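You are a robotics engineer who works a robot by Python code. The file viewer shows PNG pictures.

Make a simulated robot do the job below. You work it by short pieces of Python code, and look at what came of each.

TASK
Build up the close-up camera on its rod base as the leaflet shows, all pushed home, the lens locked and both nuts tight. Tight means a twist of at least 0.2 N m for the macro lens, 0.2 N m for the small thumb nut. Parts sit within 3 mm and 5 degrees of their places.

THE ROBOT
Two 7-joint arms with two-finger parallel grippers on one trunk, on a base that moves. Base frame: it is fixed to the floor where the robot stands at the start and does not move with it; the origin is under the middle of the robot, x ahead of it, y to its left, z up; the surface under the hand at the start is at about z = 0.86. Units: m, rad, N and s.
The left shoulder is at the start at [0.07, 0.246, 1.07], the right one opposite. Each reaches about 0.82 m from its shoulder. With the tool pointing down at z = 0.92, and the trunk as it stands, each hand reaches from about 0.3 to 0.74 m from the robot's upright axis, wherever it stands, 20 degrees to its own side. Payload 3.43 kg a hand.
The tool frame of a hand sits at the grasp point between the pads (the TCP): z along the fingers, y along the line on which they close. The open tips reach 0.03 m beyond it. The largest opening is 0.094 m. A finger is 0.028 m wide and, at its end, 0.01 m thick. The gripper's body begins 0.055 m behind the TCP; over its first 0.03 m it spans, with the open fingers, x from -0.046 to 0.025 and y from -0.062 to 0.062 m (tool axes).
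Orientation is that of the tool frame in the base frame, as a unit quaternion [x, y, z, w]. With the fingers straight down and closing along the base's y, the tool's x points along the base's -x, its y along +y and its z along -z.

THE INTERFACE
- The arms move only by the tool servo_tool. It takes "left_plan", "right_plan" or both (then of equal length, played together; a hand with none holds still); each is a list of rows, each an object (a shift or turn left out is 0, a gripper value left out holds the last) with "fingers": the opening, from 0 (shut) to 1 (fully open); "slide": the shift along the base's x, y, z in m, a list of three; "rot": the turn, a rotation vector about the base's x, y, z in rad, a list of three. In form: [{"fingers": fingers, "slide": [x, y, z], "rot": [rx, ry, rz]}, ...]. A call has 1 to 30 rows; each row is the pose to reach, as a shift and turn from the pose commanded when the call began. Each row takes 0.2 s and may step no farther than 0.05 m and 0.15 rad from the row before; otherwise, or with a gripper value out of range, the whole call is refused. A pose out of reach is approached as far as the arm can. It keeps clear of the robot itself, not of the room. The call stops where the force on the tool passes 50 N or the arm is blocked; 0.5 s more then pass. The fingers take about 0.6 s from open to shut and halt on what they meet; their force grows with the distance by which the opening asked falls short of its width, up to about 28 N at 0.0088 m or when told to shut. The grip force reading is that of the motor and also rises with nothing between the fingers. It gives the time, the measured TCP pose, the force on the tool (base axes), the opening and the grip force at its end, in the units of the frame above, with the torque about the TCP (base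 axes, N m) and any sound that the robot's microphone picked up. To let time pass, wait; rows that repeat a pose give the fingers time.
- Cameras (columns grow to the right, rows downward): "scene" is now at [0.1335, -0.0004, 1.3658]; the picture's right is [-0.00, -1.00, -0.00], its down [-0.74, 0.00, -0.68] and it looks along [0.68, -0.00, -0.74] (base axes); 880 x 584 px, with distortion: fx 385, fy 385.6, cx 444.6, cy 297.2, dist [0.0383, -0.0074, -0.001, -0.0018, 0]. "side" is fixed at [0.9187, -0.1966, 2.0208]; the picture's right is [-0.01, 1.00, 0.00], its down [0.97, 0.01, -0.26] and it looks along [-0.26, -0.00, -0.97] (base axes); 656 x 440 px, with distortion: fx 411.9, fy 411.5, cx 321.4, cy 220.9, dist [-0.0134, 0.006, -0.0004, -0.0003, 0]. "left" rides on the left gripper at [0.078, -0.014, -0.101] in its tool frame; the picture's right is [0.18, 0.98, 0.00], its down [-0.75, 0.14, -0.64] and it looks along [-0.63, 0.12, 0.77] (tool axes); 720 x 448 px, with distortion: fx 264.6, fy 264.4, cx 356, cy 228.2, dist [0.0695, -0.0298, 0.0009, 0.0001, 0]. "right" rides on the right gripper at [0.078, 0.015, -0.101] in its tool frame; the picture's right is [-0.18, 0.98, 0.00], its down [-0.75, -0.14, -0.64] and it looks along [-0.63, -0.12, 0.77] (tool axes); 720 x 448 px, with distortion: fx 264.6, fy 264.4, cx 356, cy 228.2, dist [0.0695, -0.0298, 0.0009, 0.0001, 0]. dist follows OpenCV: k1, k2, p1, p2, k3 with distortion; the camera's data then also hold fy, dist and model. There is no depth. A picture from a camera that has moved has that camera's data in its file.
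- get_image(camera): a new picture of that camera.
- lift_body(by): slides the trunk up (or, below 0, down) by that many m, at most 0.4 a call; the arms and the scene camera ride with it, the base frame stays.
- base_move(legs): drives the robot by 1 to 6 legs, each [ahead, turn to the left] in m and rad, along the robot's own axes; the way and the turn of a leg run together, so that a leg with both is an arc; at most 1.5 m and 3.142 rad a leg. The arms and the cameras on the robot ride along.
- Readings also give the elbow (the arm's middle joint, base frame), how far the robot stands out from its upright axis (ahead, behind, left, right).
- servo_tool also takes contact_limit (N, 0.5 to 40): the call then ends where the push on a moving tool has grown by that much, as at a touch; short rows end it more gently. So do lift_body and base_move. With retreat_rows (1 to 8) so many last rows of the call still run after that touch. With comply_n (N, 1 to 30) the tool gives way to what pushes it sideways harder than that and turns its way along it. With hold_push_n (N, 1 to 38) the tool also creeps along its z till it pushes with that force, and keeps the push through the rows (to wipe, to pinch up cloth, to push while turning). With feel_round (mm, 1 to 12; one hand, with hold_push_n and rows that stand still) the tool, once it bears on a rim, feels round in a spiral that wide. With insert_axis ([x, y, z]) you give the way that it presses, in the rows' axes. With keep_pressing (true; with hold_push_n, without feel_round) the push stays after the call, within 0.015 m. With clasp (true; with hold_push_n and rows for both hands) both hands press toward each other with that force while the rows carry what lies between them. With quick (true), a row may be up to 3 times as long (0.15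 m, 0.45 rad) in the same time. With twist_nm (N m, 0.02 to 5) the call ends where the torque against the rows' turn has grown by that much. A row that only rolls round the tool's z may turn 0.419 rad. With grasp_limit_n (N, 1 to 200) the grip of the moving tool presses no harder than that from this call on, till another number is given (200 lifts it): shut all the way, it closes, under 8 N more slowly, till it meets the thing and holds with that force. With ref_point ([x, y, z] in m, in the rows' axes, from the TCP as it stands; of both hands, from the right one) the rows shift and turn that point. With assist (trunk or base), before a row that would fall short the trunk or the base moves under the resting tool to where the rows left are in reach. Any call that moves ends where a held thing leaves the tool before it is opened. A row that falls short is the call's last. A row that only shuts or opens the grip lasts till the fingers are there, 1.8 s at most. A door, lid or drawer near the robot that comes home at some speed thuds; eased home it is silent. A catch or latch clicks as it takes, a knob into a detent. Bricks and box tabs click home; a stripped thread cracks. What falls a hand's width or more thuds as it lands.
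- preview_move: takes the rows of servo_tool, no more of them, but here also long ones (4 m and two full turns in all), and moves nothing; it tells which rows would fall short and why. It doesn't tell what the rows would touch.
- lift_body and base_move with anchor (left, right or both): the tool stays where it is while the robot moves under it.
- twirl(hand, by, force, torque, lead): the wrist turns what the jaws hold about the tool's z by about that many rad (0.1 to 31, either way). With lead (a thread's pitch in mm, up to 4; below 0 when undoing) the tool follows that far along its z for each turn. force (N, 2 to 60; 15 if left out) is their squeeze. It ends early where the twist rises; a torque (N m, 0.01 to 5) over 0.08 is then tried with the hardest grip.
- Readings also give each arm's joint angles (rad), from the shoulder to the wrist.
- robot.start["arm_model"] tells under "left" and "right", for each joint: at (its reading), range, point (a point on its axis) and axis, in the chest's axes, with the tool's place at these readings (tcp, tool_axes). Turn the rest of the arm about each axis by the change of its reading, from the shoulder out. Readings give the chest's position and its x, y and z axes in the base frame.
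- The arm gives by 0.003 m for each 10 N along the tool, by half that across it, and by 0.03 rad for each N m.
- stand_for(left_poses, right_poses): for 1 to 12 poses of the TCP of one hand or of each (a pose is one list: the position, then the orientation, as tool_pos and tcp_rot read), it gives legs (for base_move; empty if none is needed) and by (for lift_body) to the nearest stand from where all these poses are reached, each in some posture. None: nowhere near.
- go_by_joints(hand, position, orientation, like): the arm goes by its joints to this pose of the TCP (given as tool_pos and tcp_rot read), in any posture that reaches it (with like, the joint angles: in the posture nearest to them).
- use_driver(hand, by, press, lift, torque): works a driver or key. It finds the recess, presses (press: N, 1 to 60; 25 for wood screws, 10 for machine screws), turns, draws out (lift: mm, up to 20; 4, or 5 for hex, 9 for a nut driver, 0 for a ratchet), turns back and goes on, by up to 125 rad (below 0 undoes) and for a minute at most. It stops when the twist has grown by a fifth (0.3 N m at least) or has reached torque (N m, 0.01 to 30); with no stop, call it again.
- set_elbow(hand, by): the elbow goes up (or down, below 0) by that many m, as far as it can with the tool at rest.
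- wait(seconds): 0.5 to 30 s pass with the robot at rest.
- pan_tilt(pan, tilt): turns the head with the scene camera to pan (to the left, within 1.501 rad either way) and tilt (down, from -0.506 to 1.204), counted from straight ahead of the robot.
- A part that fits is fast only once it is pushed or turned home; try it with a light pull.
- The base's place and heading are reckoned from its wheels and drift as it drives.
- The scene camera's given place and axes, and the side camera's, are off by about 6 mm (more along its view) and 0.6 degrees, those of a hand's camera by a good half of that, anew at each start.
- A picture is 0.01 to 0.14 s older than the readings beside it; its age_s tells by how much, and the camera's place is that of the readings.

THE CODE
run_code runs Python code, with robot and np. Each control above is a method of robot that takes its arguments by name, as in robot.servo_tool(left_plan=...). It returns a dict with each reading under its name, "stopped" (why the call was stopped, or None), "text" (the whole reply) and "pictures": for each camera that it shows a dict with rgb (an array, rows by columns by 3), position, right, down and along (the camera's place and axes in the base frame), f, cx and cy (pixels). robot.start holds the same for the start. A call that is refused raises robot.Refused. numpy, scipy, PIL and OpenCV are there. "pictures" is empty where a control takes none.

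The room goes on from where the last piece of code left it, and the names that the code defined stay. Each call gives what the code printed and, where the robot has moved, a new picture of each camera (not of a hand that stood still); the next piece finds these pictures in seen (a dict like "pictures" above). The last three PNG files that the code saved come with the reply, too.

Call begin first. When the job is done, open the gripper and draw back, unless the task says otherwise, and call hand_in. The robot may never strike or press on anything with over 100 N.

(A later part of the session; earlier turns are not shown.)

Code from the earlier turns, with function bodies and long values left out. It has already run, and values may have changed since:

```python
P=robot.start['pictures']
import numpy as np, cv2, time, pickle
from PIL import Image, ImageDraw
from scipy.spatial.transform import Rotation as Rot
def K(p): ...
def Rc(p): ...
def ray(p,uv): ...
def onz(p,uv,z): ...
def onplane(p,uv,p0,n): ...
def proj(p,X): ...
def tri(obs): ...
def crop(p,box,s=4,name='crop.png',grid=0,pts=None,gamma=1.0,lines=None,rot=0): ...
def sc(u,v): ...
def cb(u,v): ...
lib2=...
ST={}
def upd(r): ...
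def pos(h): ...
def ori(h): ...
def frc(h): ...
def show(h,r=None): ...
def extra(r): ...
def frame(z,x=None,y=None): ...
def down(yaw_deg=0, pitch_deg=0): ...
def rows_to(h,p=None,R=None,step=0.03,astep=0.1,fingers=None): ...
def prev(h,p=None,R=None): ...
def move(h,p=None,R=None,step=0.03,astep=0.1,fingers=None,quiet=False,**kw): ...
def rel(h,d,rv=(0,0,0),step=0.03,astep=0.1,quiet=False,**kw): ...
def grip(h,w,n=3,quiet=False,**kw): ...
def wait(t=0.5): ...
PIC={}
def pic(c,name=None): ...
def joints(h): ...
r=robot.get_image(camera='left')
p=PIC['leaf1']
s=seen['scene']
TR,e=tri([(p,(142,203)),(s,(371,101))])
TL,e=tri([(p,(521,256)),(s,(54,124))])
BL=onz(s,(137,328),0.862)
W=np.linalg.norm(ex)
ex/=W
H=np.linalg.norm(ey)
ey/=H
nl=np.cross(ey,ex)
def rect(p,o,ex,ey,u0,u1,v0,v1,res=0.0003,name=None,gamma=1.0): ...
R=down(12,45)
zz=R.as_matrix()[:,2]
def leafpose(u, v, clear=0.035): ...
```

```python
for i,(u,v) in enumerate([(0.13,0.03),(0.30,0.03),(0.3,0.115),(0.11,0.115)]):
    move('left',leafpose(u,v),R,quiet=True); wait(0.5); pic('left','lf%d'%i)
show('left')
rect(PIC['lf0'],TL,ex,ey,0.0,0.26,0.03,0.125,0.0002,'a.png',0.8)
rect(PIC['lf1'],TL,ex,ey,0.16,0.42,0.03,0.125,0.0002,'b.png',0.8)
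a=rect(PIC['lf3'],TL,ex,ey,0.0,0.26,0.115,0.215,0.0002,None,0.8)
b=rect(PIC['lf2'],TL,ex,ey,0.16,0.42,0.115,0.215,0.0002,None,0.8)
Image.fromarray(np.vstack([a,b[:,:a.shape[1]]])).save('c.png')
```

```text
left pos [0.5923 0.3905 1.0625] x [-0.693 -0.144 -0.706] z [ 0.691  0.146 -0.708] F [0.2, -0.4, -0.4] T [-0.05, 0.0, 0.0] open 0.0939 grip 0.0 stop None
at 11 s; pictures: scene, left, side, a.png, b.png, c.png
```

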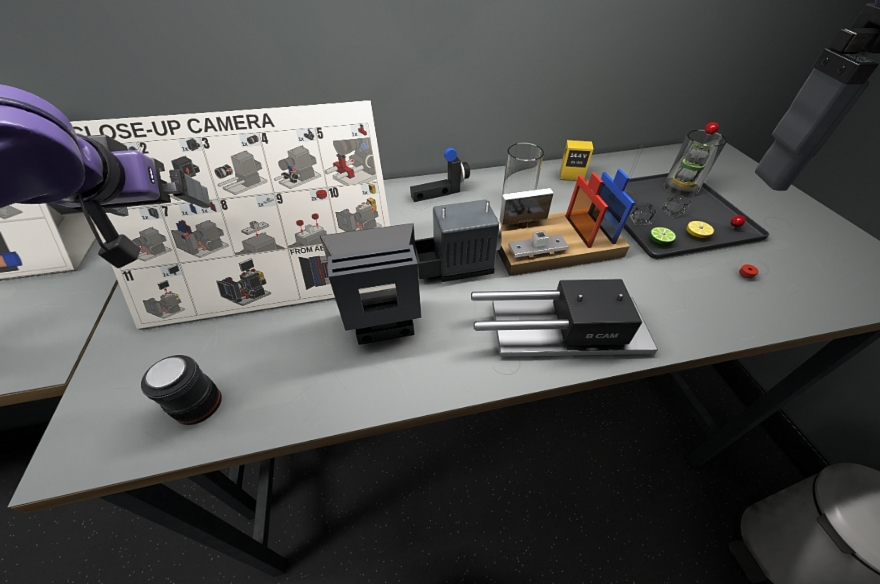

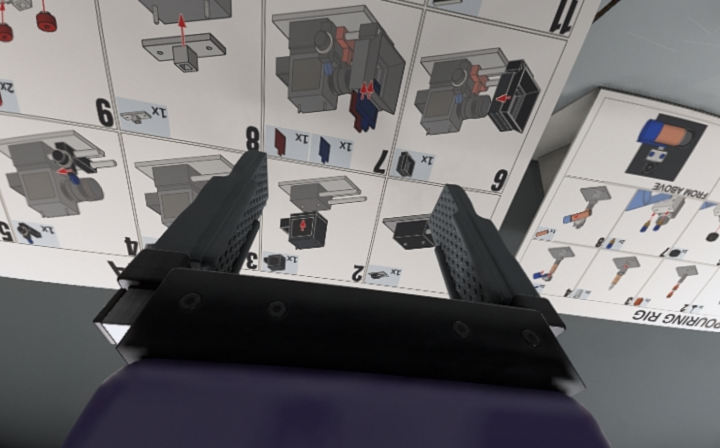

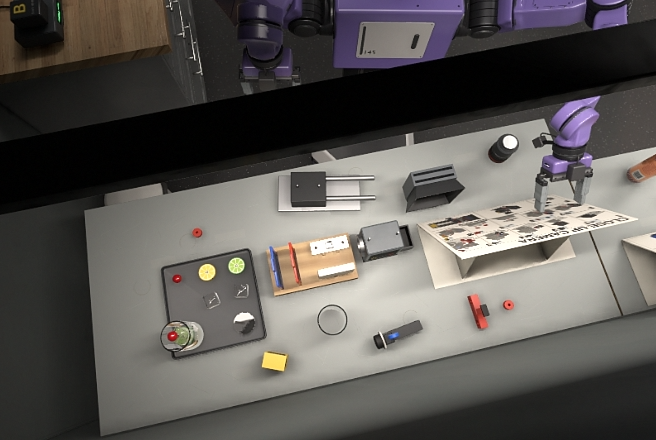

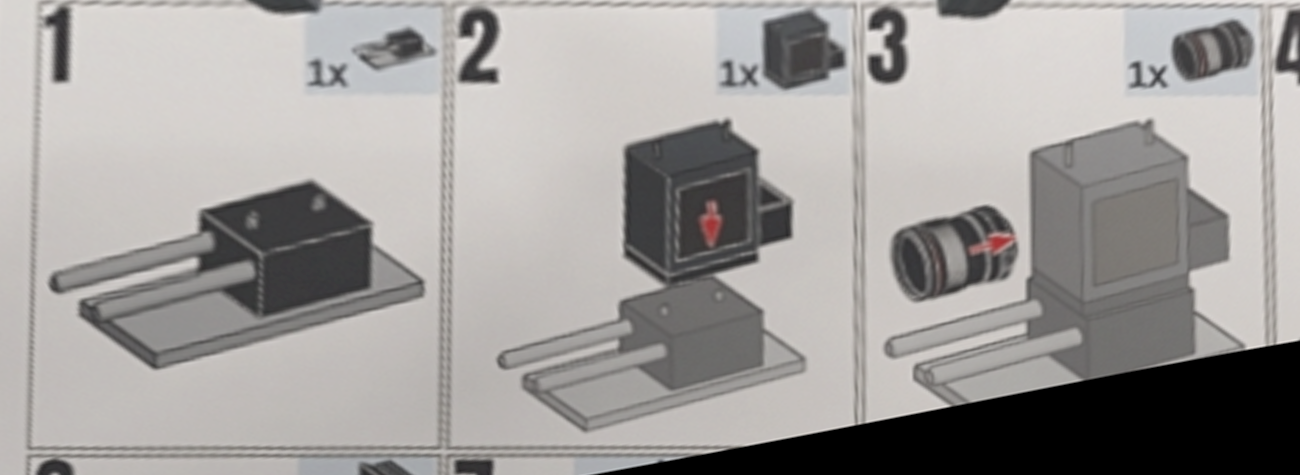

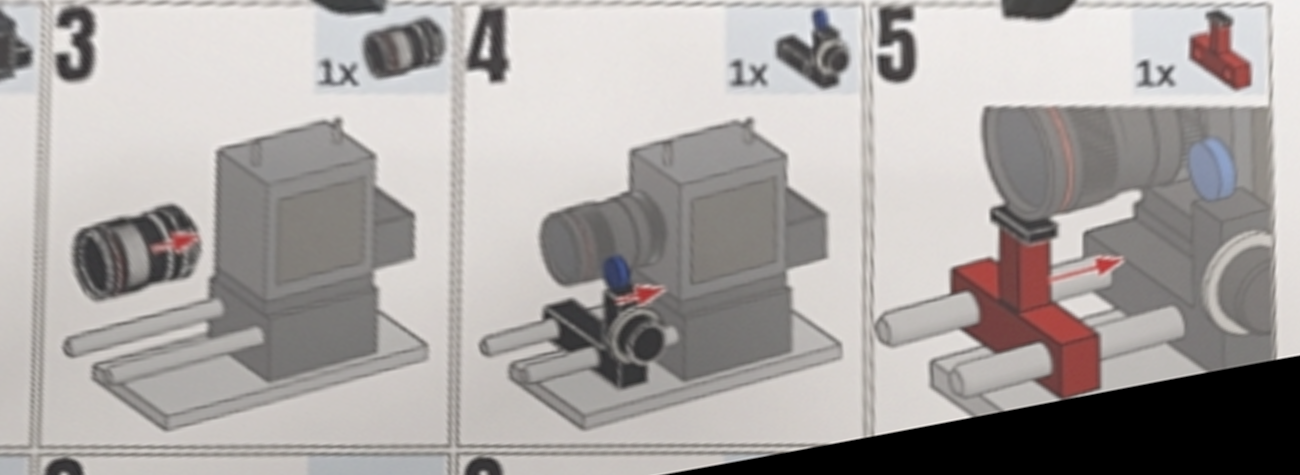

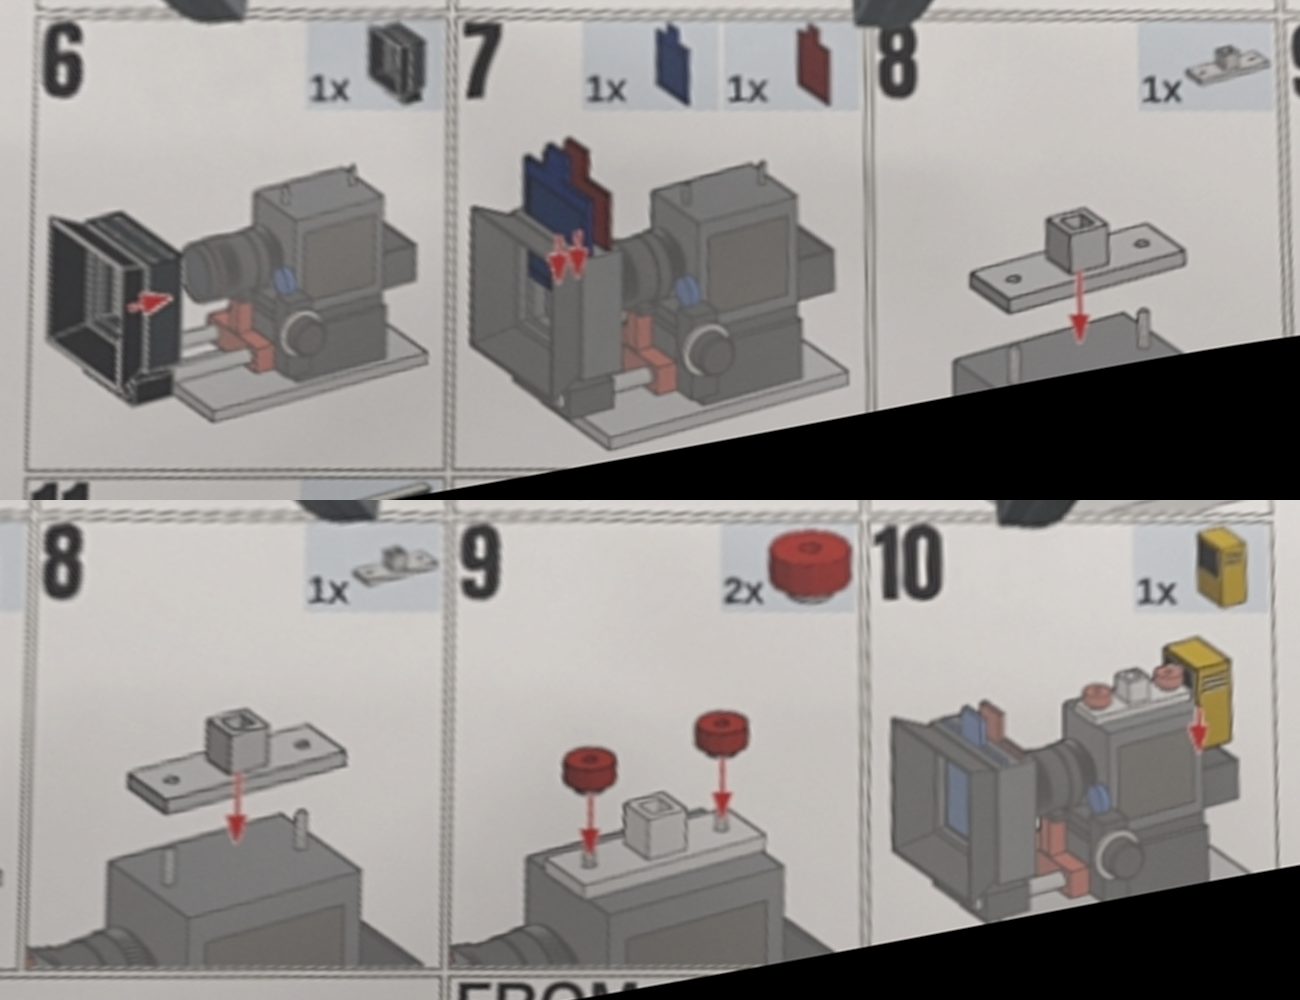

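```python
s=seen['scene'];sd=seen['side']
print('matte flare corners',tri([(s,(413,225)),(sd,(407,211))]),tri([(s,(320,235)),(sd,(464,196))]))
R=down(12,30);zz=R.as_matrix()[:,2]
for i,(u,v) in enumerate([(0.13,0.185),(0.24,0.17),(0.31,0.145)]):
    t=leafpose(u,v);print(t)
    move('left',t,R,quiet=True); wait(0.5); pic('left','lg%d'%i)
show('left')
rect(PIC['lg0'],TL,ex,ey,0.0,0.26,0.205,0.30,0.0002,'a.png',0.7)
a=rect(PIC['lg1'],TL,ex,ey,0.24,0.42,0.205,0.30,0.00015,None,0.7)
b=rect(PIC['lg2'],TL,ex,ey,0.24,0.42,0.205,0.30,0.00015,None,0.7)
Image.fromarray(np.vstack([a,b])).save('b.png')
```

```text
matte flare corners (array([0.6172, 0.0351, 1.0002]), [[8.1, 1.6], [5.0, 0.0]]) (array([0.5784, 0.174 , 1.0126]), [[3.6, 0.8], [2.0, -0.4]])
[0.5673 0.3661 1.0069]
[0.598  0.2603 1.0205]
[0.6247 0.1946 1.0428]
left pos [0.6255 0.1958 1.0442] x [-0.848 -0.18  -0.499] z [ 0.488  0.104 -0.867] F [-0.2, 0.2, 0.0] T [0.01, 0.0, 0.02] open 0.0939 grip 0.0 stop None
at 16 s; pictures: scene, left, side, a.png, b.png
```

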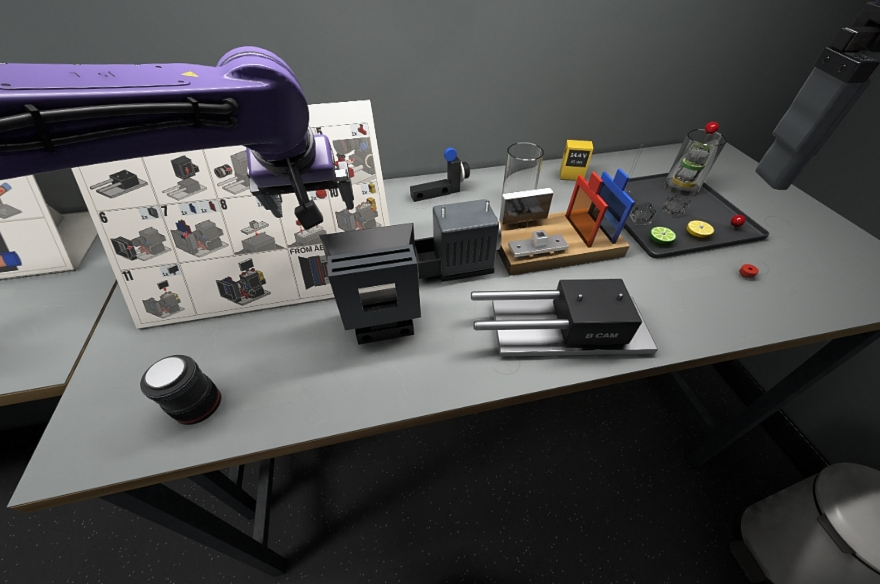

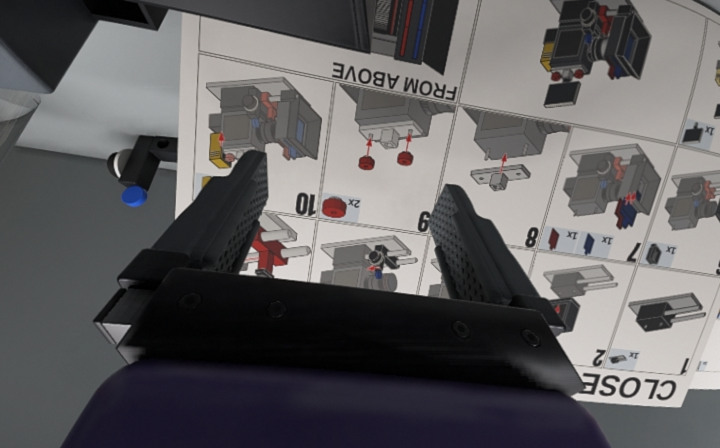

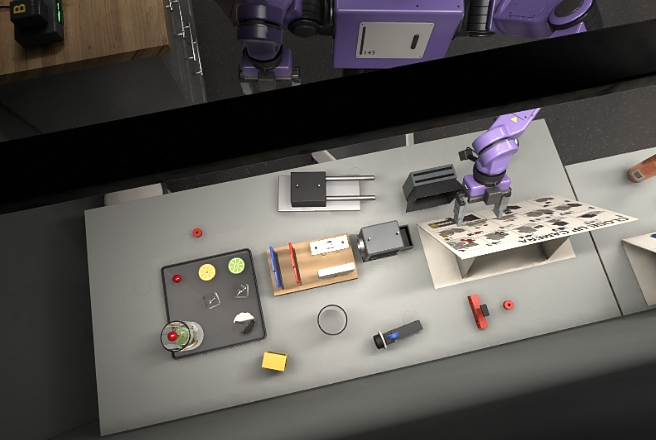

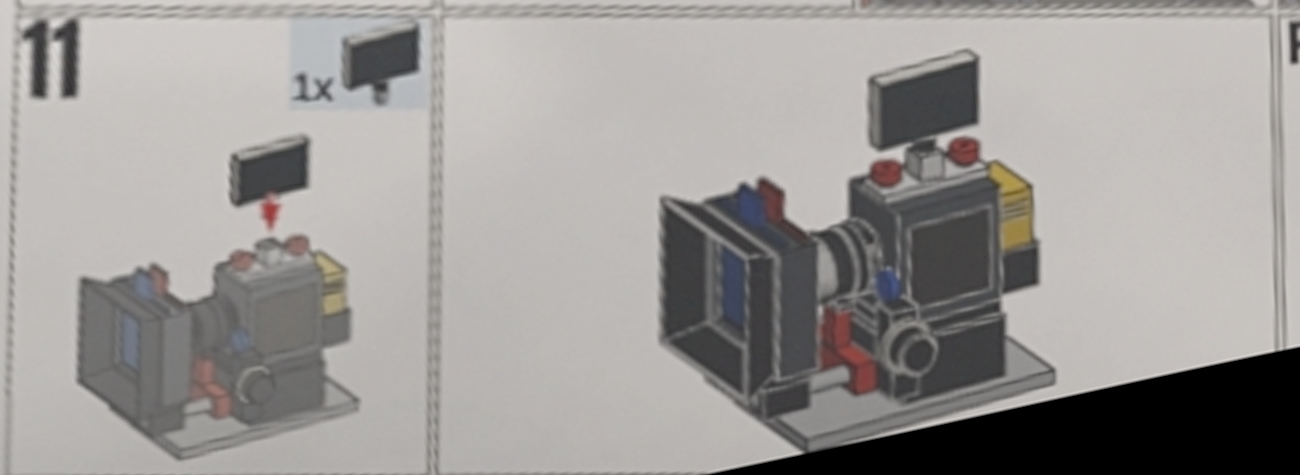

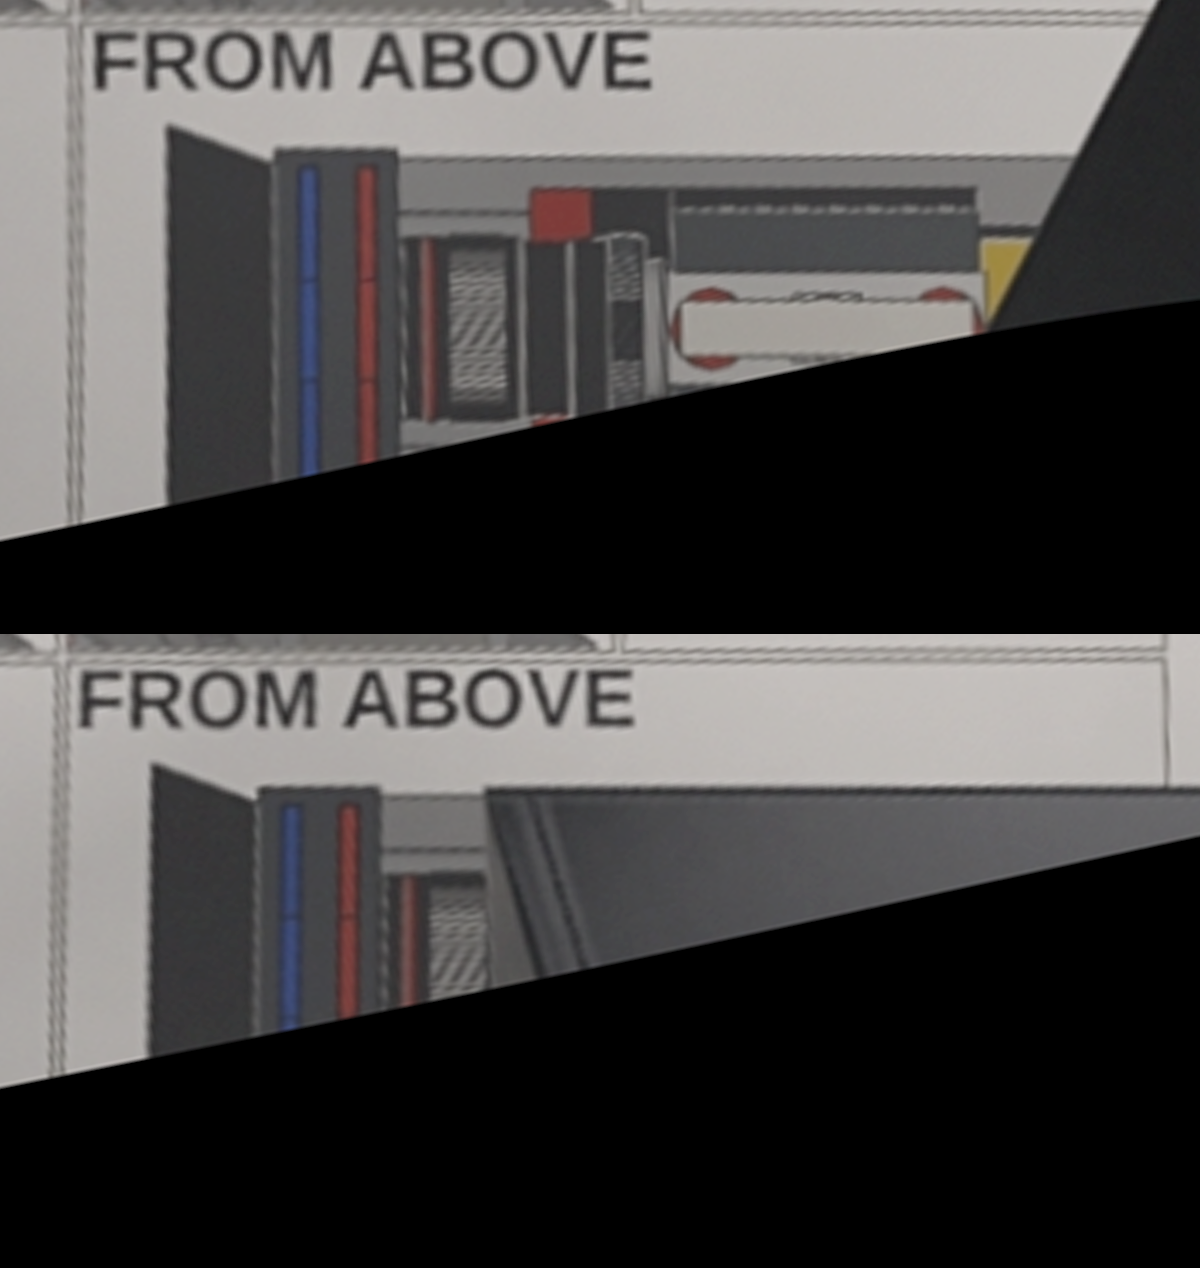

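```python
move('left',[0.61,0.262,1.04],down(12,30),quiet=True)
move('left',[0.622,0.262,1.025],down(-5,10),quiet=True); wait(0.5); pic('left','lh0')
rect(PIC['lh0'],TL,ex,ey,0.24,0.42,0.205,0.30,0.00015,'a.png',0.7)
move('left',[0.56,0.27,1.12],down(0,0))
```

```text
>> left joints allow a turn about the tool's z of: [4.887, -2.618]
left pos [0.5635 0.2692 1.1169] x [-1.     0.008  0.004] z [-0.004 -0.006 -1.   ] F [0.8, -0.5, 0.0] T [0.03, -0.03, -0.01] open 0.0939 grip 0.1 stop None
at 21 s; pictures: scene, left, side, a.png
```

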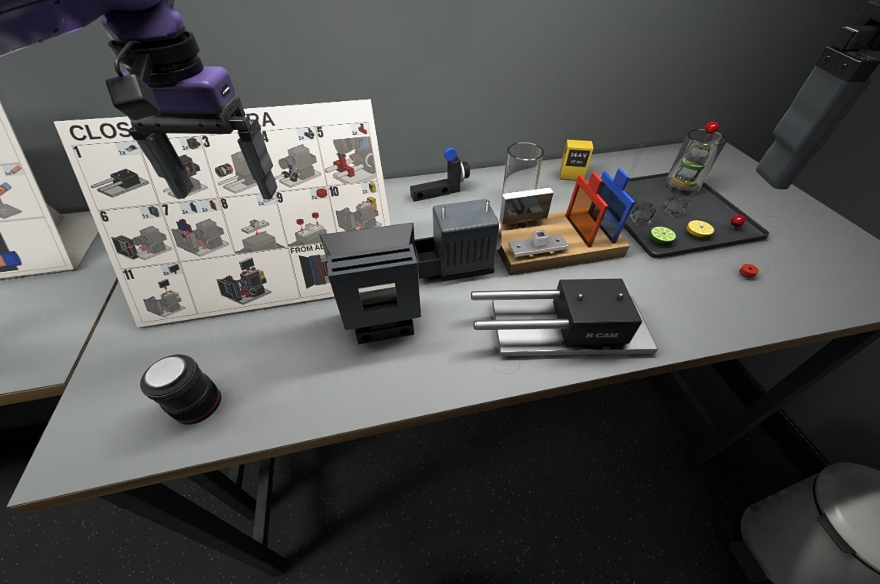

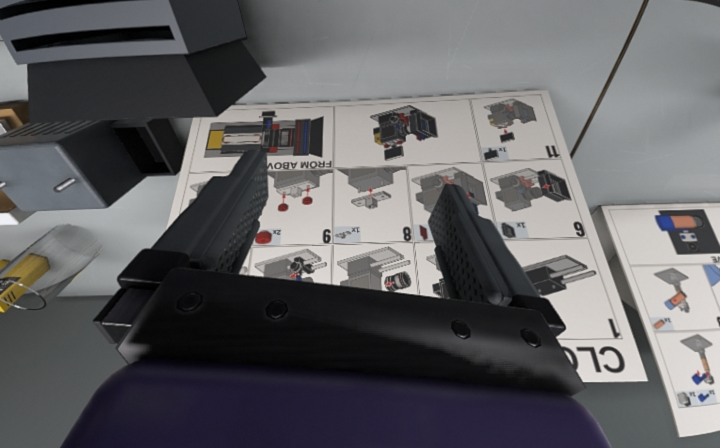

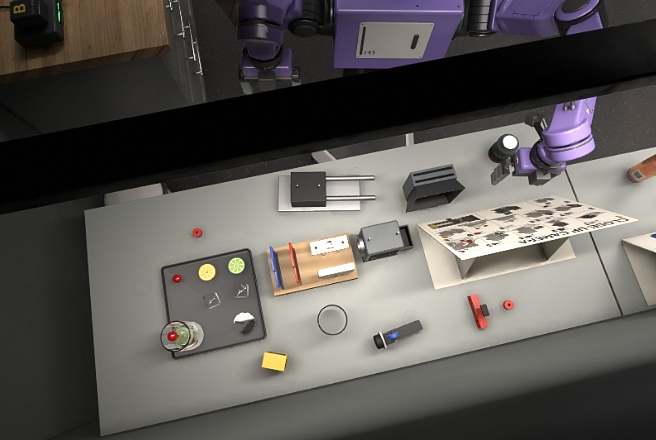

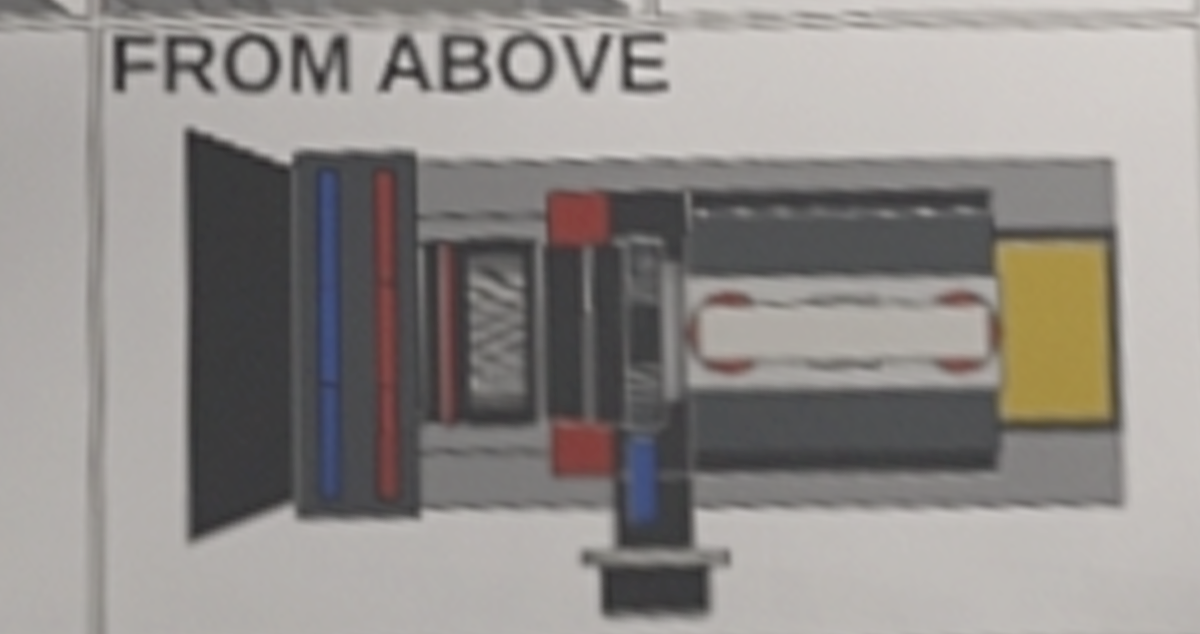

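```python
s=seen['scene'];sd=seen['side']
print('tip clearance at lh0 (m):',[round(float((PIC['lh0']['left_p']+PIC['lh0']['left_R']@np.array([x,y,0.03])-TL)@nl),4) for x in(-.012,.012) for y in(-.057,.057)])
def shift(a,b,box):
    A=cv2.cvtColor(a['rgb'],cv2.COLOR_RGB2GRAY).astype(np.float32);B=cv2.cvtColor(b['rgb'],cv2.COLOR_RGB2GRAY).astype(np.float32)
    x0,y0,x1,y1=box;W=np.eye(2,3,dtype=np.float32);W[:,2]=[x0,y0]
    cc,W=cv2.findTransformECC(A[y0:y1,x0:x1],B,W,cv2.MOTION_TRANSLATION,(3,100,1e-5),None,3)
    return (W[:,2]-[x0,y0]).round(2),round(cc,3)
print('leaflet foot, side view px',shift(P['side'],sd,(425,255,470,295)),shift(P['side'],sd,(545,240,585,265)),'base',shift(P['side'],sd,(270,165,380,215)))
lib3=r'''
AM=robot.start['arm_model']
def fk(h,q=None,chest=None,axes=None):
    m=AM[h]; q=np.array(ST[h+'_joint angles'] if q is None else q,float)
    c=np.array(ST['chest position'] if chest is None else chest,float); A=np.array(ST['chest axes'] if axes is None else axes,float).T
    Rr=np.eye(3);t=np.zeros(3);pts=[];axs=[]
    for i in range(7):
        p0=np.array(m['point'][i]);a=np.array(m['axis'][i]);a=a/np.linalg.norm(a)
        pts.append(Rr@p0+t);axs.append(Rr@a)
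        Ri=Rot.from_rotvec(a*(q[i]-m['at'][i])).as_matrix()
        t=Rr@(p0-Ri@p0)+t;Rr=Rr@Ri
    tcp=Rr@np.array(m['tcp'])+t;Rt=Rr@np.array(m['tool_axes']).T
    return np.array([A@p+c for p in pts]),A@tcp+c,A@Rt,np.array([A@a for a in axs])
OBS={}
def addbox(n,c,half,yaw=0,R=None): OBS[n]=(np.array(c,float),np.array(half,float),Rot.from_euler('z',yaw,degrees=True).as_matrix() if R is None else R)
def sdf(n,X):
    c,hf,R=OBS[n];q=np.abs((X-c)@R)-hf
    return np.linalg.norm(np.maximum(q,0),axis=1)+np.minimum(q.max(1),0)
def boxpts(x0,x1,y0,y1,z0,z1,s=0.008):
    g=[np.linspace(a,b,max(2,int(np.ceil(abs(b-a)/s))+1)) for a,b in((x0,x1),(y0,y1),(z0,z1))]
    X=np.stack(np.meshgrid(*g),-1).reshape(-1,3)
    on=np.zeros(len(X),bool)
    for i,(a,b) in enumerate(((x0,x1),(y0,y1),(z0,z1))): on|=np.isclose(X[:,i],a)|np.isclose(X[:,i],b)
    return X[on]
def handpts(h,w):
    cy=-0.014 if h=='left' else 0.015
    L={'finger':np.vstack([boxpts(-.014,.014,s*w/2,s*(w/2+.01),0.0,0.03) for s in(-1,1)]+[boxpts(-.016,.016,s*w/2,s*(w/2+.015),-0.055,0.0) for s in(-1,1)]),
       'body':np.vstack([boxpts(-.046,.025,-.062,.062,-.085,-.055),boxpts(-.046,.04,-.055,.055,-.135,-.085),boxpts(-.045,.045,-.045,.045,-.235,-.135)]),
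       'cam':boxpts(.04,.105,cy-.022,cy+.022,-.135,-.085)}
    return L
def clear(h,p,R,w=0.094,skip=(),top=3,pr=True,extra_pts=None):
    M=R.as_matrix() if hasattr(R,'as_matrix') else R;out=[]
    L=handpts(h,w)
    if extra_pts is not None: L['held']=extra_pts
    for k,X in L.items():
        Y=X@M.T+np.array(p)
        for n in OBS:
            if n not in skip: out.append((round(float(sdf(n,Y).min()),4),k,n))
    out.sort()
    if pr: print('clear',out[:top])
    return out[:top]
def armclear(h,q=None,chest=None,axes=None,skip=(),top=2,pr=True):
    pts,_,_,_=fk(h,q,chest,axes);out=[]
    for k,(a,b,r) in {'upper':(1,3,.065),'fore1':(3,4,.06),'fore2':(4,5,.055)}.items():
        Y=np.linspace(pts[a],pts[b],15)
        for n in OBS:
            if n not in skip: out.append((round(float(sdf(n,Y).min()-r),4),k,n))
    out.sort()
    if pr: print('arm clear',out[:top])
    return out[:top]
def pathclear(h,p,R,w=None,skip=(),n=8,pr=True,extra_pts=None):
    w=ST[h+'_opening'] if w is None else w
    p0=pos(h);R0=ori(h);rv=(R*R0.inv()).as_rotvec();best=[]
    for t in np.linspace(0,1,n+1)[1:]:
        best+= [b+(round(t,2),) for b in clear(h,p0+t*(np.array(p)-p0),Rot.from_rotvec(rv*t)*R0,w,skip,1,False,extra_pts)]
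    best.sort()
    if pr: print('path clear',best[0])
    return best[0]
def smove(h,p=None,R=None,margin=0.012,skip=(),extra_pts=None,**kw):
    p=pos(h) if p is None else p;R=ori(h) if R is None else R
    b=pathclear(h,p,R,skip=skip,pr=False,extra_pts=extra_pts)
    if b[0]<margin: raise Exception('too close %s'%(b,))
    r=move(h,p,R,**kw)
    if r['stopped']: raise Exception('stopped '+str(r['stopped']))
    return r
'''
open('lib3.py','w').write(lib3); exec(lib3)
TY=12.2
addbox('table',[0.70,0,0.83],[0.31,1.5,0.03],TY)
addbox('wall',[1.07,0,1.3],[0.04,1.5,1.0],TY)
addbox('leaflet',TL+ex*W/2+ey*H/2+nl*-0.002,[W/2+.003,H/2+.003,0.005],R=np.array([ex,ey,np.cross(ex,ey)]).T)
addbox('leafstand',[0.69,0.31,0.91],[0.075,0.21,0.05],TY)
addbox('matte',[0.555,0.108,0.935],[0.035,0.067,0.075],TY)
addbox('body',[0.695,-0.025,0.93],[0.045,0.08,0.07],TY)
addbox('block',[0.525,-0.235,0.90],[0.05,0.052,0.042],0)
addbox('rods',[0.522,-0.115,0.914],[0.038,0.07,0.008],0)
addbox('plate',[0.53,-0.21,0.865],[0.06,0.125,0.008],0)
addbox('rack',[0.76,-0.225,0.93],[0.075,0.13,0.07],TY)
addbox('glass',[0.891,-0.169,0.92],[0.043,0.043,0.065])
addbox('ff',[0.915,0.01,0.915],[0.025,0.075,0.055],21)
addbox('batt',[0.9916,-0.312,0.905],[0.025,0.033,0.045],-8)
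addbox('tray',[0.83,-0.53,0.875],[0.15,0.14,0.02],TY)
addbox('drink',[0.90,-0.6,0.95],[0.05,0.05,0.09])
addbox('lens',[0.392,0.339,0.905],[0.033,0.033,0.046])
addbox('support',[0.864,0.228,0.895],[0.055,0.012,0.035],18)
print('stirrer',onz(sd,(244,322),0.868),onz(s,(632,190),0.868))
print('tray',[onz(sd,q,0.87).round(3) for q in[(161,266),(250,248),(266,338),(172,358)]])
print('rack',[onz(sd,q,0.88).round(3) for q in[(265,249),(348,233),(358,278),(274,295)]])
pts,tcp,Rt,_=fk('left');print(tcp,pos('left'),pts)
crop(s,(590,100,740,240),6,'a.png',grid=20)
```

```text
tip clearance at lh0 (m): [0.0322, 0.0029, 0.05, 0.0207]
leaflet foot, side view px (array([-0.16,  0.64]), 0.997) (array([-0.21,  0.93]), 0.997) base (array([-0.07,  0.02]), 0.992)
stirrer [ 0.8969 -0.4074  0.868 ] [ 0.9245 -0.4372  0.868 ]
tray [array([ 0.746, -0.649,  0.87 ]), array([ 0.692, -0.401,  0.87 ]), array([ 0.938, -0.345,  0.87 ]), array([ 0.992, -0.594,  0.87 ])]
rack [array([ 0.697, -0.357,  0.88 ]), array([ 0.648, -0.123,  0.88 ]), array([ 0.776, -0.096,  0.88 ]), array([ 0.824, -0.327,  0.88 ])]
[0.5614 0.2685 1.115 ] [0.5635 0.2692 1.1169] [[0.069  0.1761 1.0673]
 [0.069  0.2453 1.0672]
 [0.1152 0.289  1.1264]
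 [0.2465 0.3734 1.2591]
 [0.3519 0.3538 1.2879]
 [0.5623 0.2691 1.305 ]
 [0.562  0.2689 1.25  ]]
at 21 s; pictures: a.png
```

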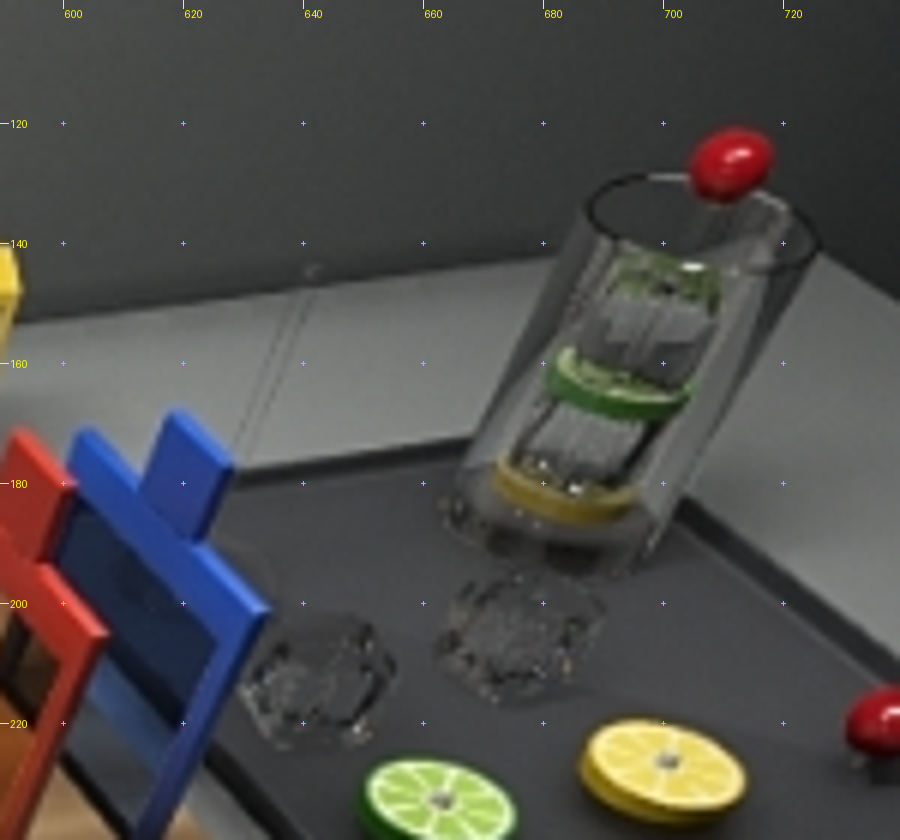

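```python
addbox('stirrer',[0.897,-0.407,0.935],[0.03,0.03,0.07])
addbox('rack',[0.736,-0.226,0.93],[0.068,0.122,0.07],TY)
addbox('tray',[0.842,-0.497,0.875],[0.13,0.13,0.02],TY)
smove('right',[0.52,-0.20,1.06],down(0,0),quiet=True);wait(.5);pic('right','r0');joints('right');armclear('right')
smove('right',[0.52,-0.20,1.06],down(-60,0),quiet=True);wait(.5);pic('right','r1');joints('right')
smove('right',[0.52,-0.20,1.06],down(90,0),quiet=True);wait(.5);pic('right','r2');joints('right')
smove('right',[0.52,-0.20,1.06],down(170,0),quiet=True);wait(.5);pic('right','r3');joints('right')
Image.fromarray(np.vstack([np.hstack([PIC['r0']['rgb'][:300],PIC['r1']['rgb'][:300]]),np.hstack([PIC['r2']['rgb'][:300],PIC['r3']['rgb'][:300]])])).save('a.png')
```

```text
right [2.403, 0.634, 0.949, 1.557, -0.337, -1.869, 1.299] elbow [0.2513, -0.3972, 1.2421] chest [0.0004, 0.0014, 1.0702]
arm clear [(0.23, 'fore2', 'rack'), (0.2477, 'fore2', 'body')]
right [2.576, 0.504, 0.684, 1.56, -0.204, -1.705, 2.152] elbow [0.2308, -0.3695, 1.2809] chest [0.0011, -0.0009, 1.0693]
right [2.126, 0.731, 1.34, 1.552, -0.421, -2.142, -0.021] elbow [0.2724, -0.4175, 1.1873] chest [0.0011, -0.0009, 1.0691]
right [1.862, 0.74, 1.693, 1.552, -0.419, -2.428, -1.173] elbow [0.2948, -0.4203, 1.1405] chest [0.0011, -0.0009, 1.0696]
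at 37 s; pictures: scene, right, side, a.png
```

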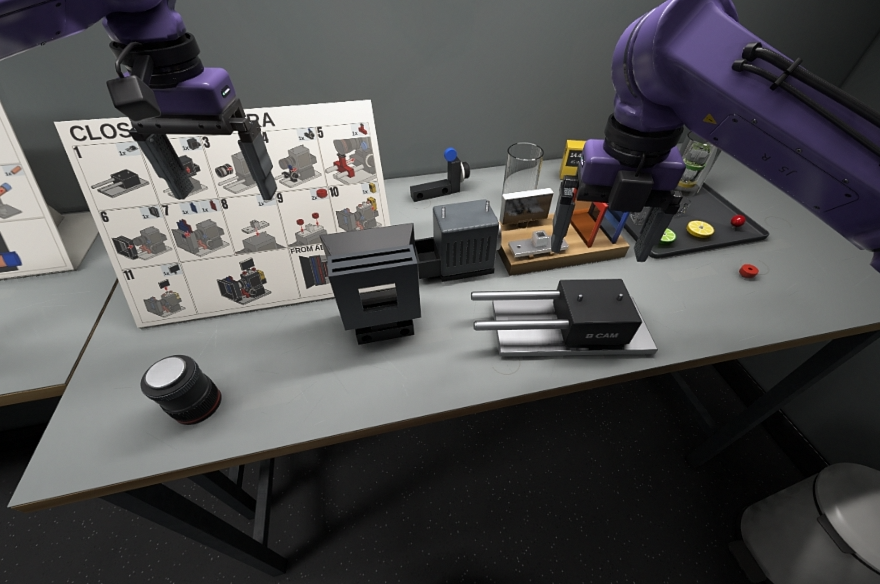

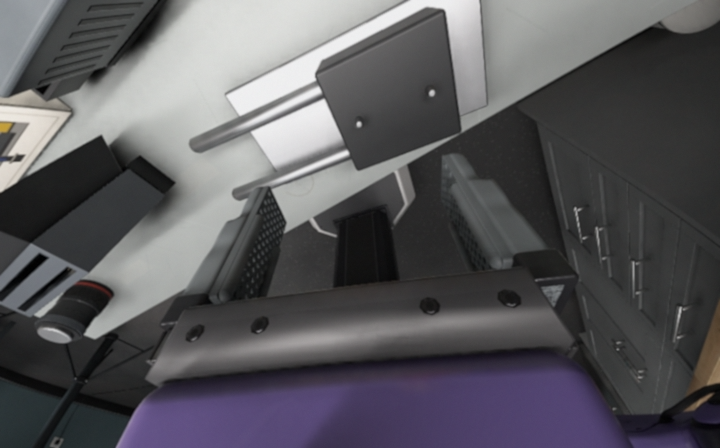

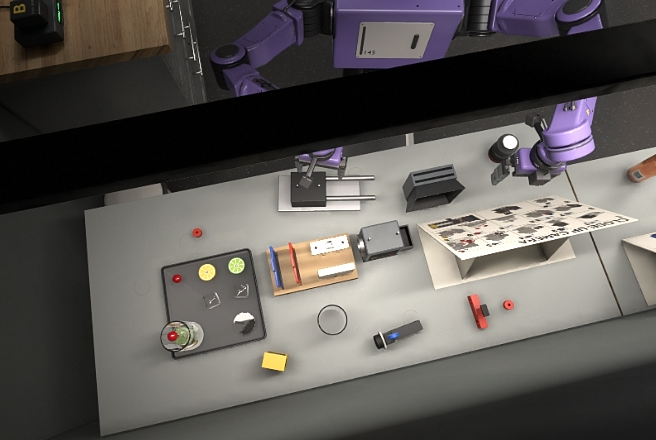

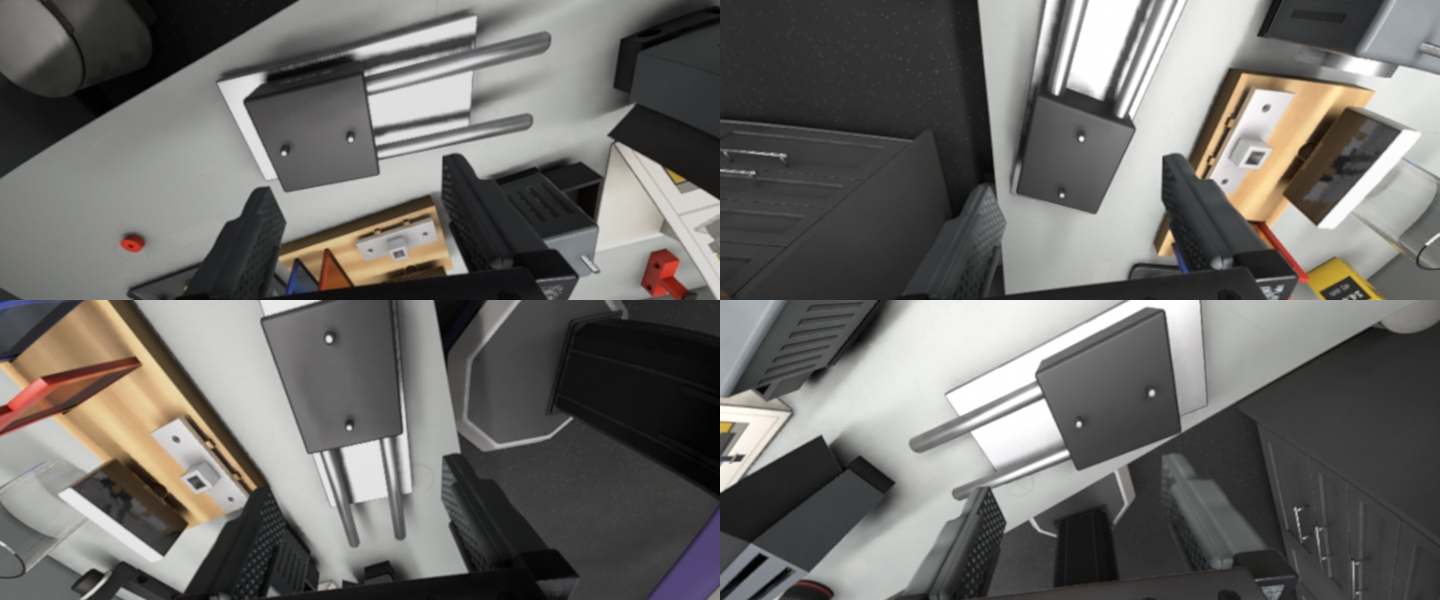

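```python
smove('right',[0.53,-0.235,1.01],down(170,0),quiet=True);wait(.5);pic('right','r4')
smove('right',[0.53,-0.235,1.01],down(90,0),quiet=True);wait(.5);pic('right','r5')
smove('right',[0.53,-0.29,1.02],down(90,25),quiet=True);wait(.5);pic('right','r6')
smove('right',[0.47,-0.235,1.02],down(0,25),quiet=True);wait(.5);pic('right','r7')
smove('right',[0.53,-0.235,1.01],down(0,0),quiet=True);wait(.5);pic('right','r8')
smove('right',[0.53,-0.235,1.01],down(-75,0),quiet=True);wait(.5);pic('right','r9');joints('right')
Image.fromarray(np.vstack([np.hstack([PIC['r%d'%i]['rgb'][:260],PIC['r%d'%(i+1)]['rgb'][:260]]) for i in(4,6,8)])).save('a.png')
```

```text
right [2.243, 0.777, 1.037, 1.604, -0.517, -1.857, 2.583] elbow [0.2576, -0.4319, 1.1995] chest [-0.0005, 0.0006, 1.0694]
at 55 s; pictures: scene, right, side, a.png
```

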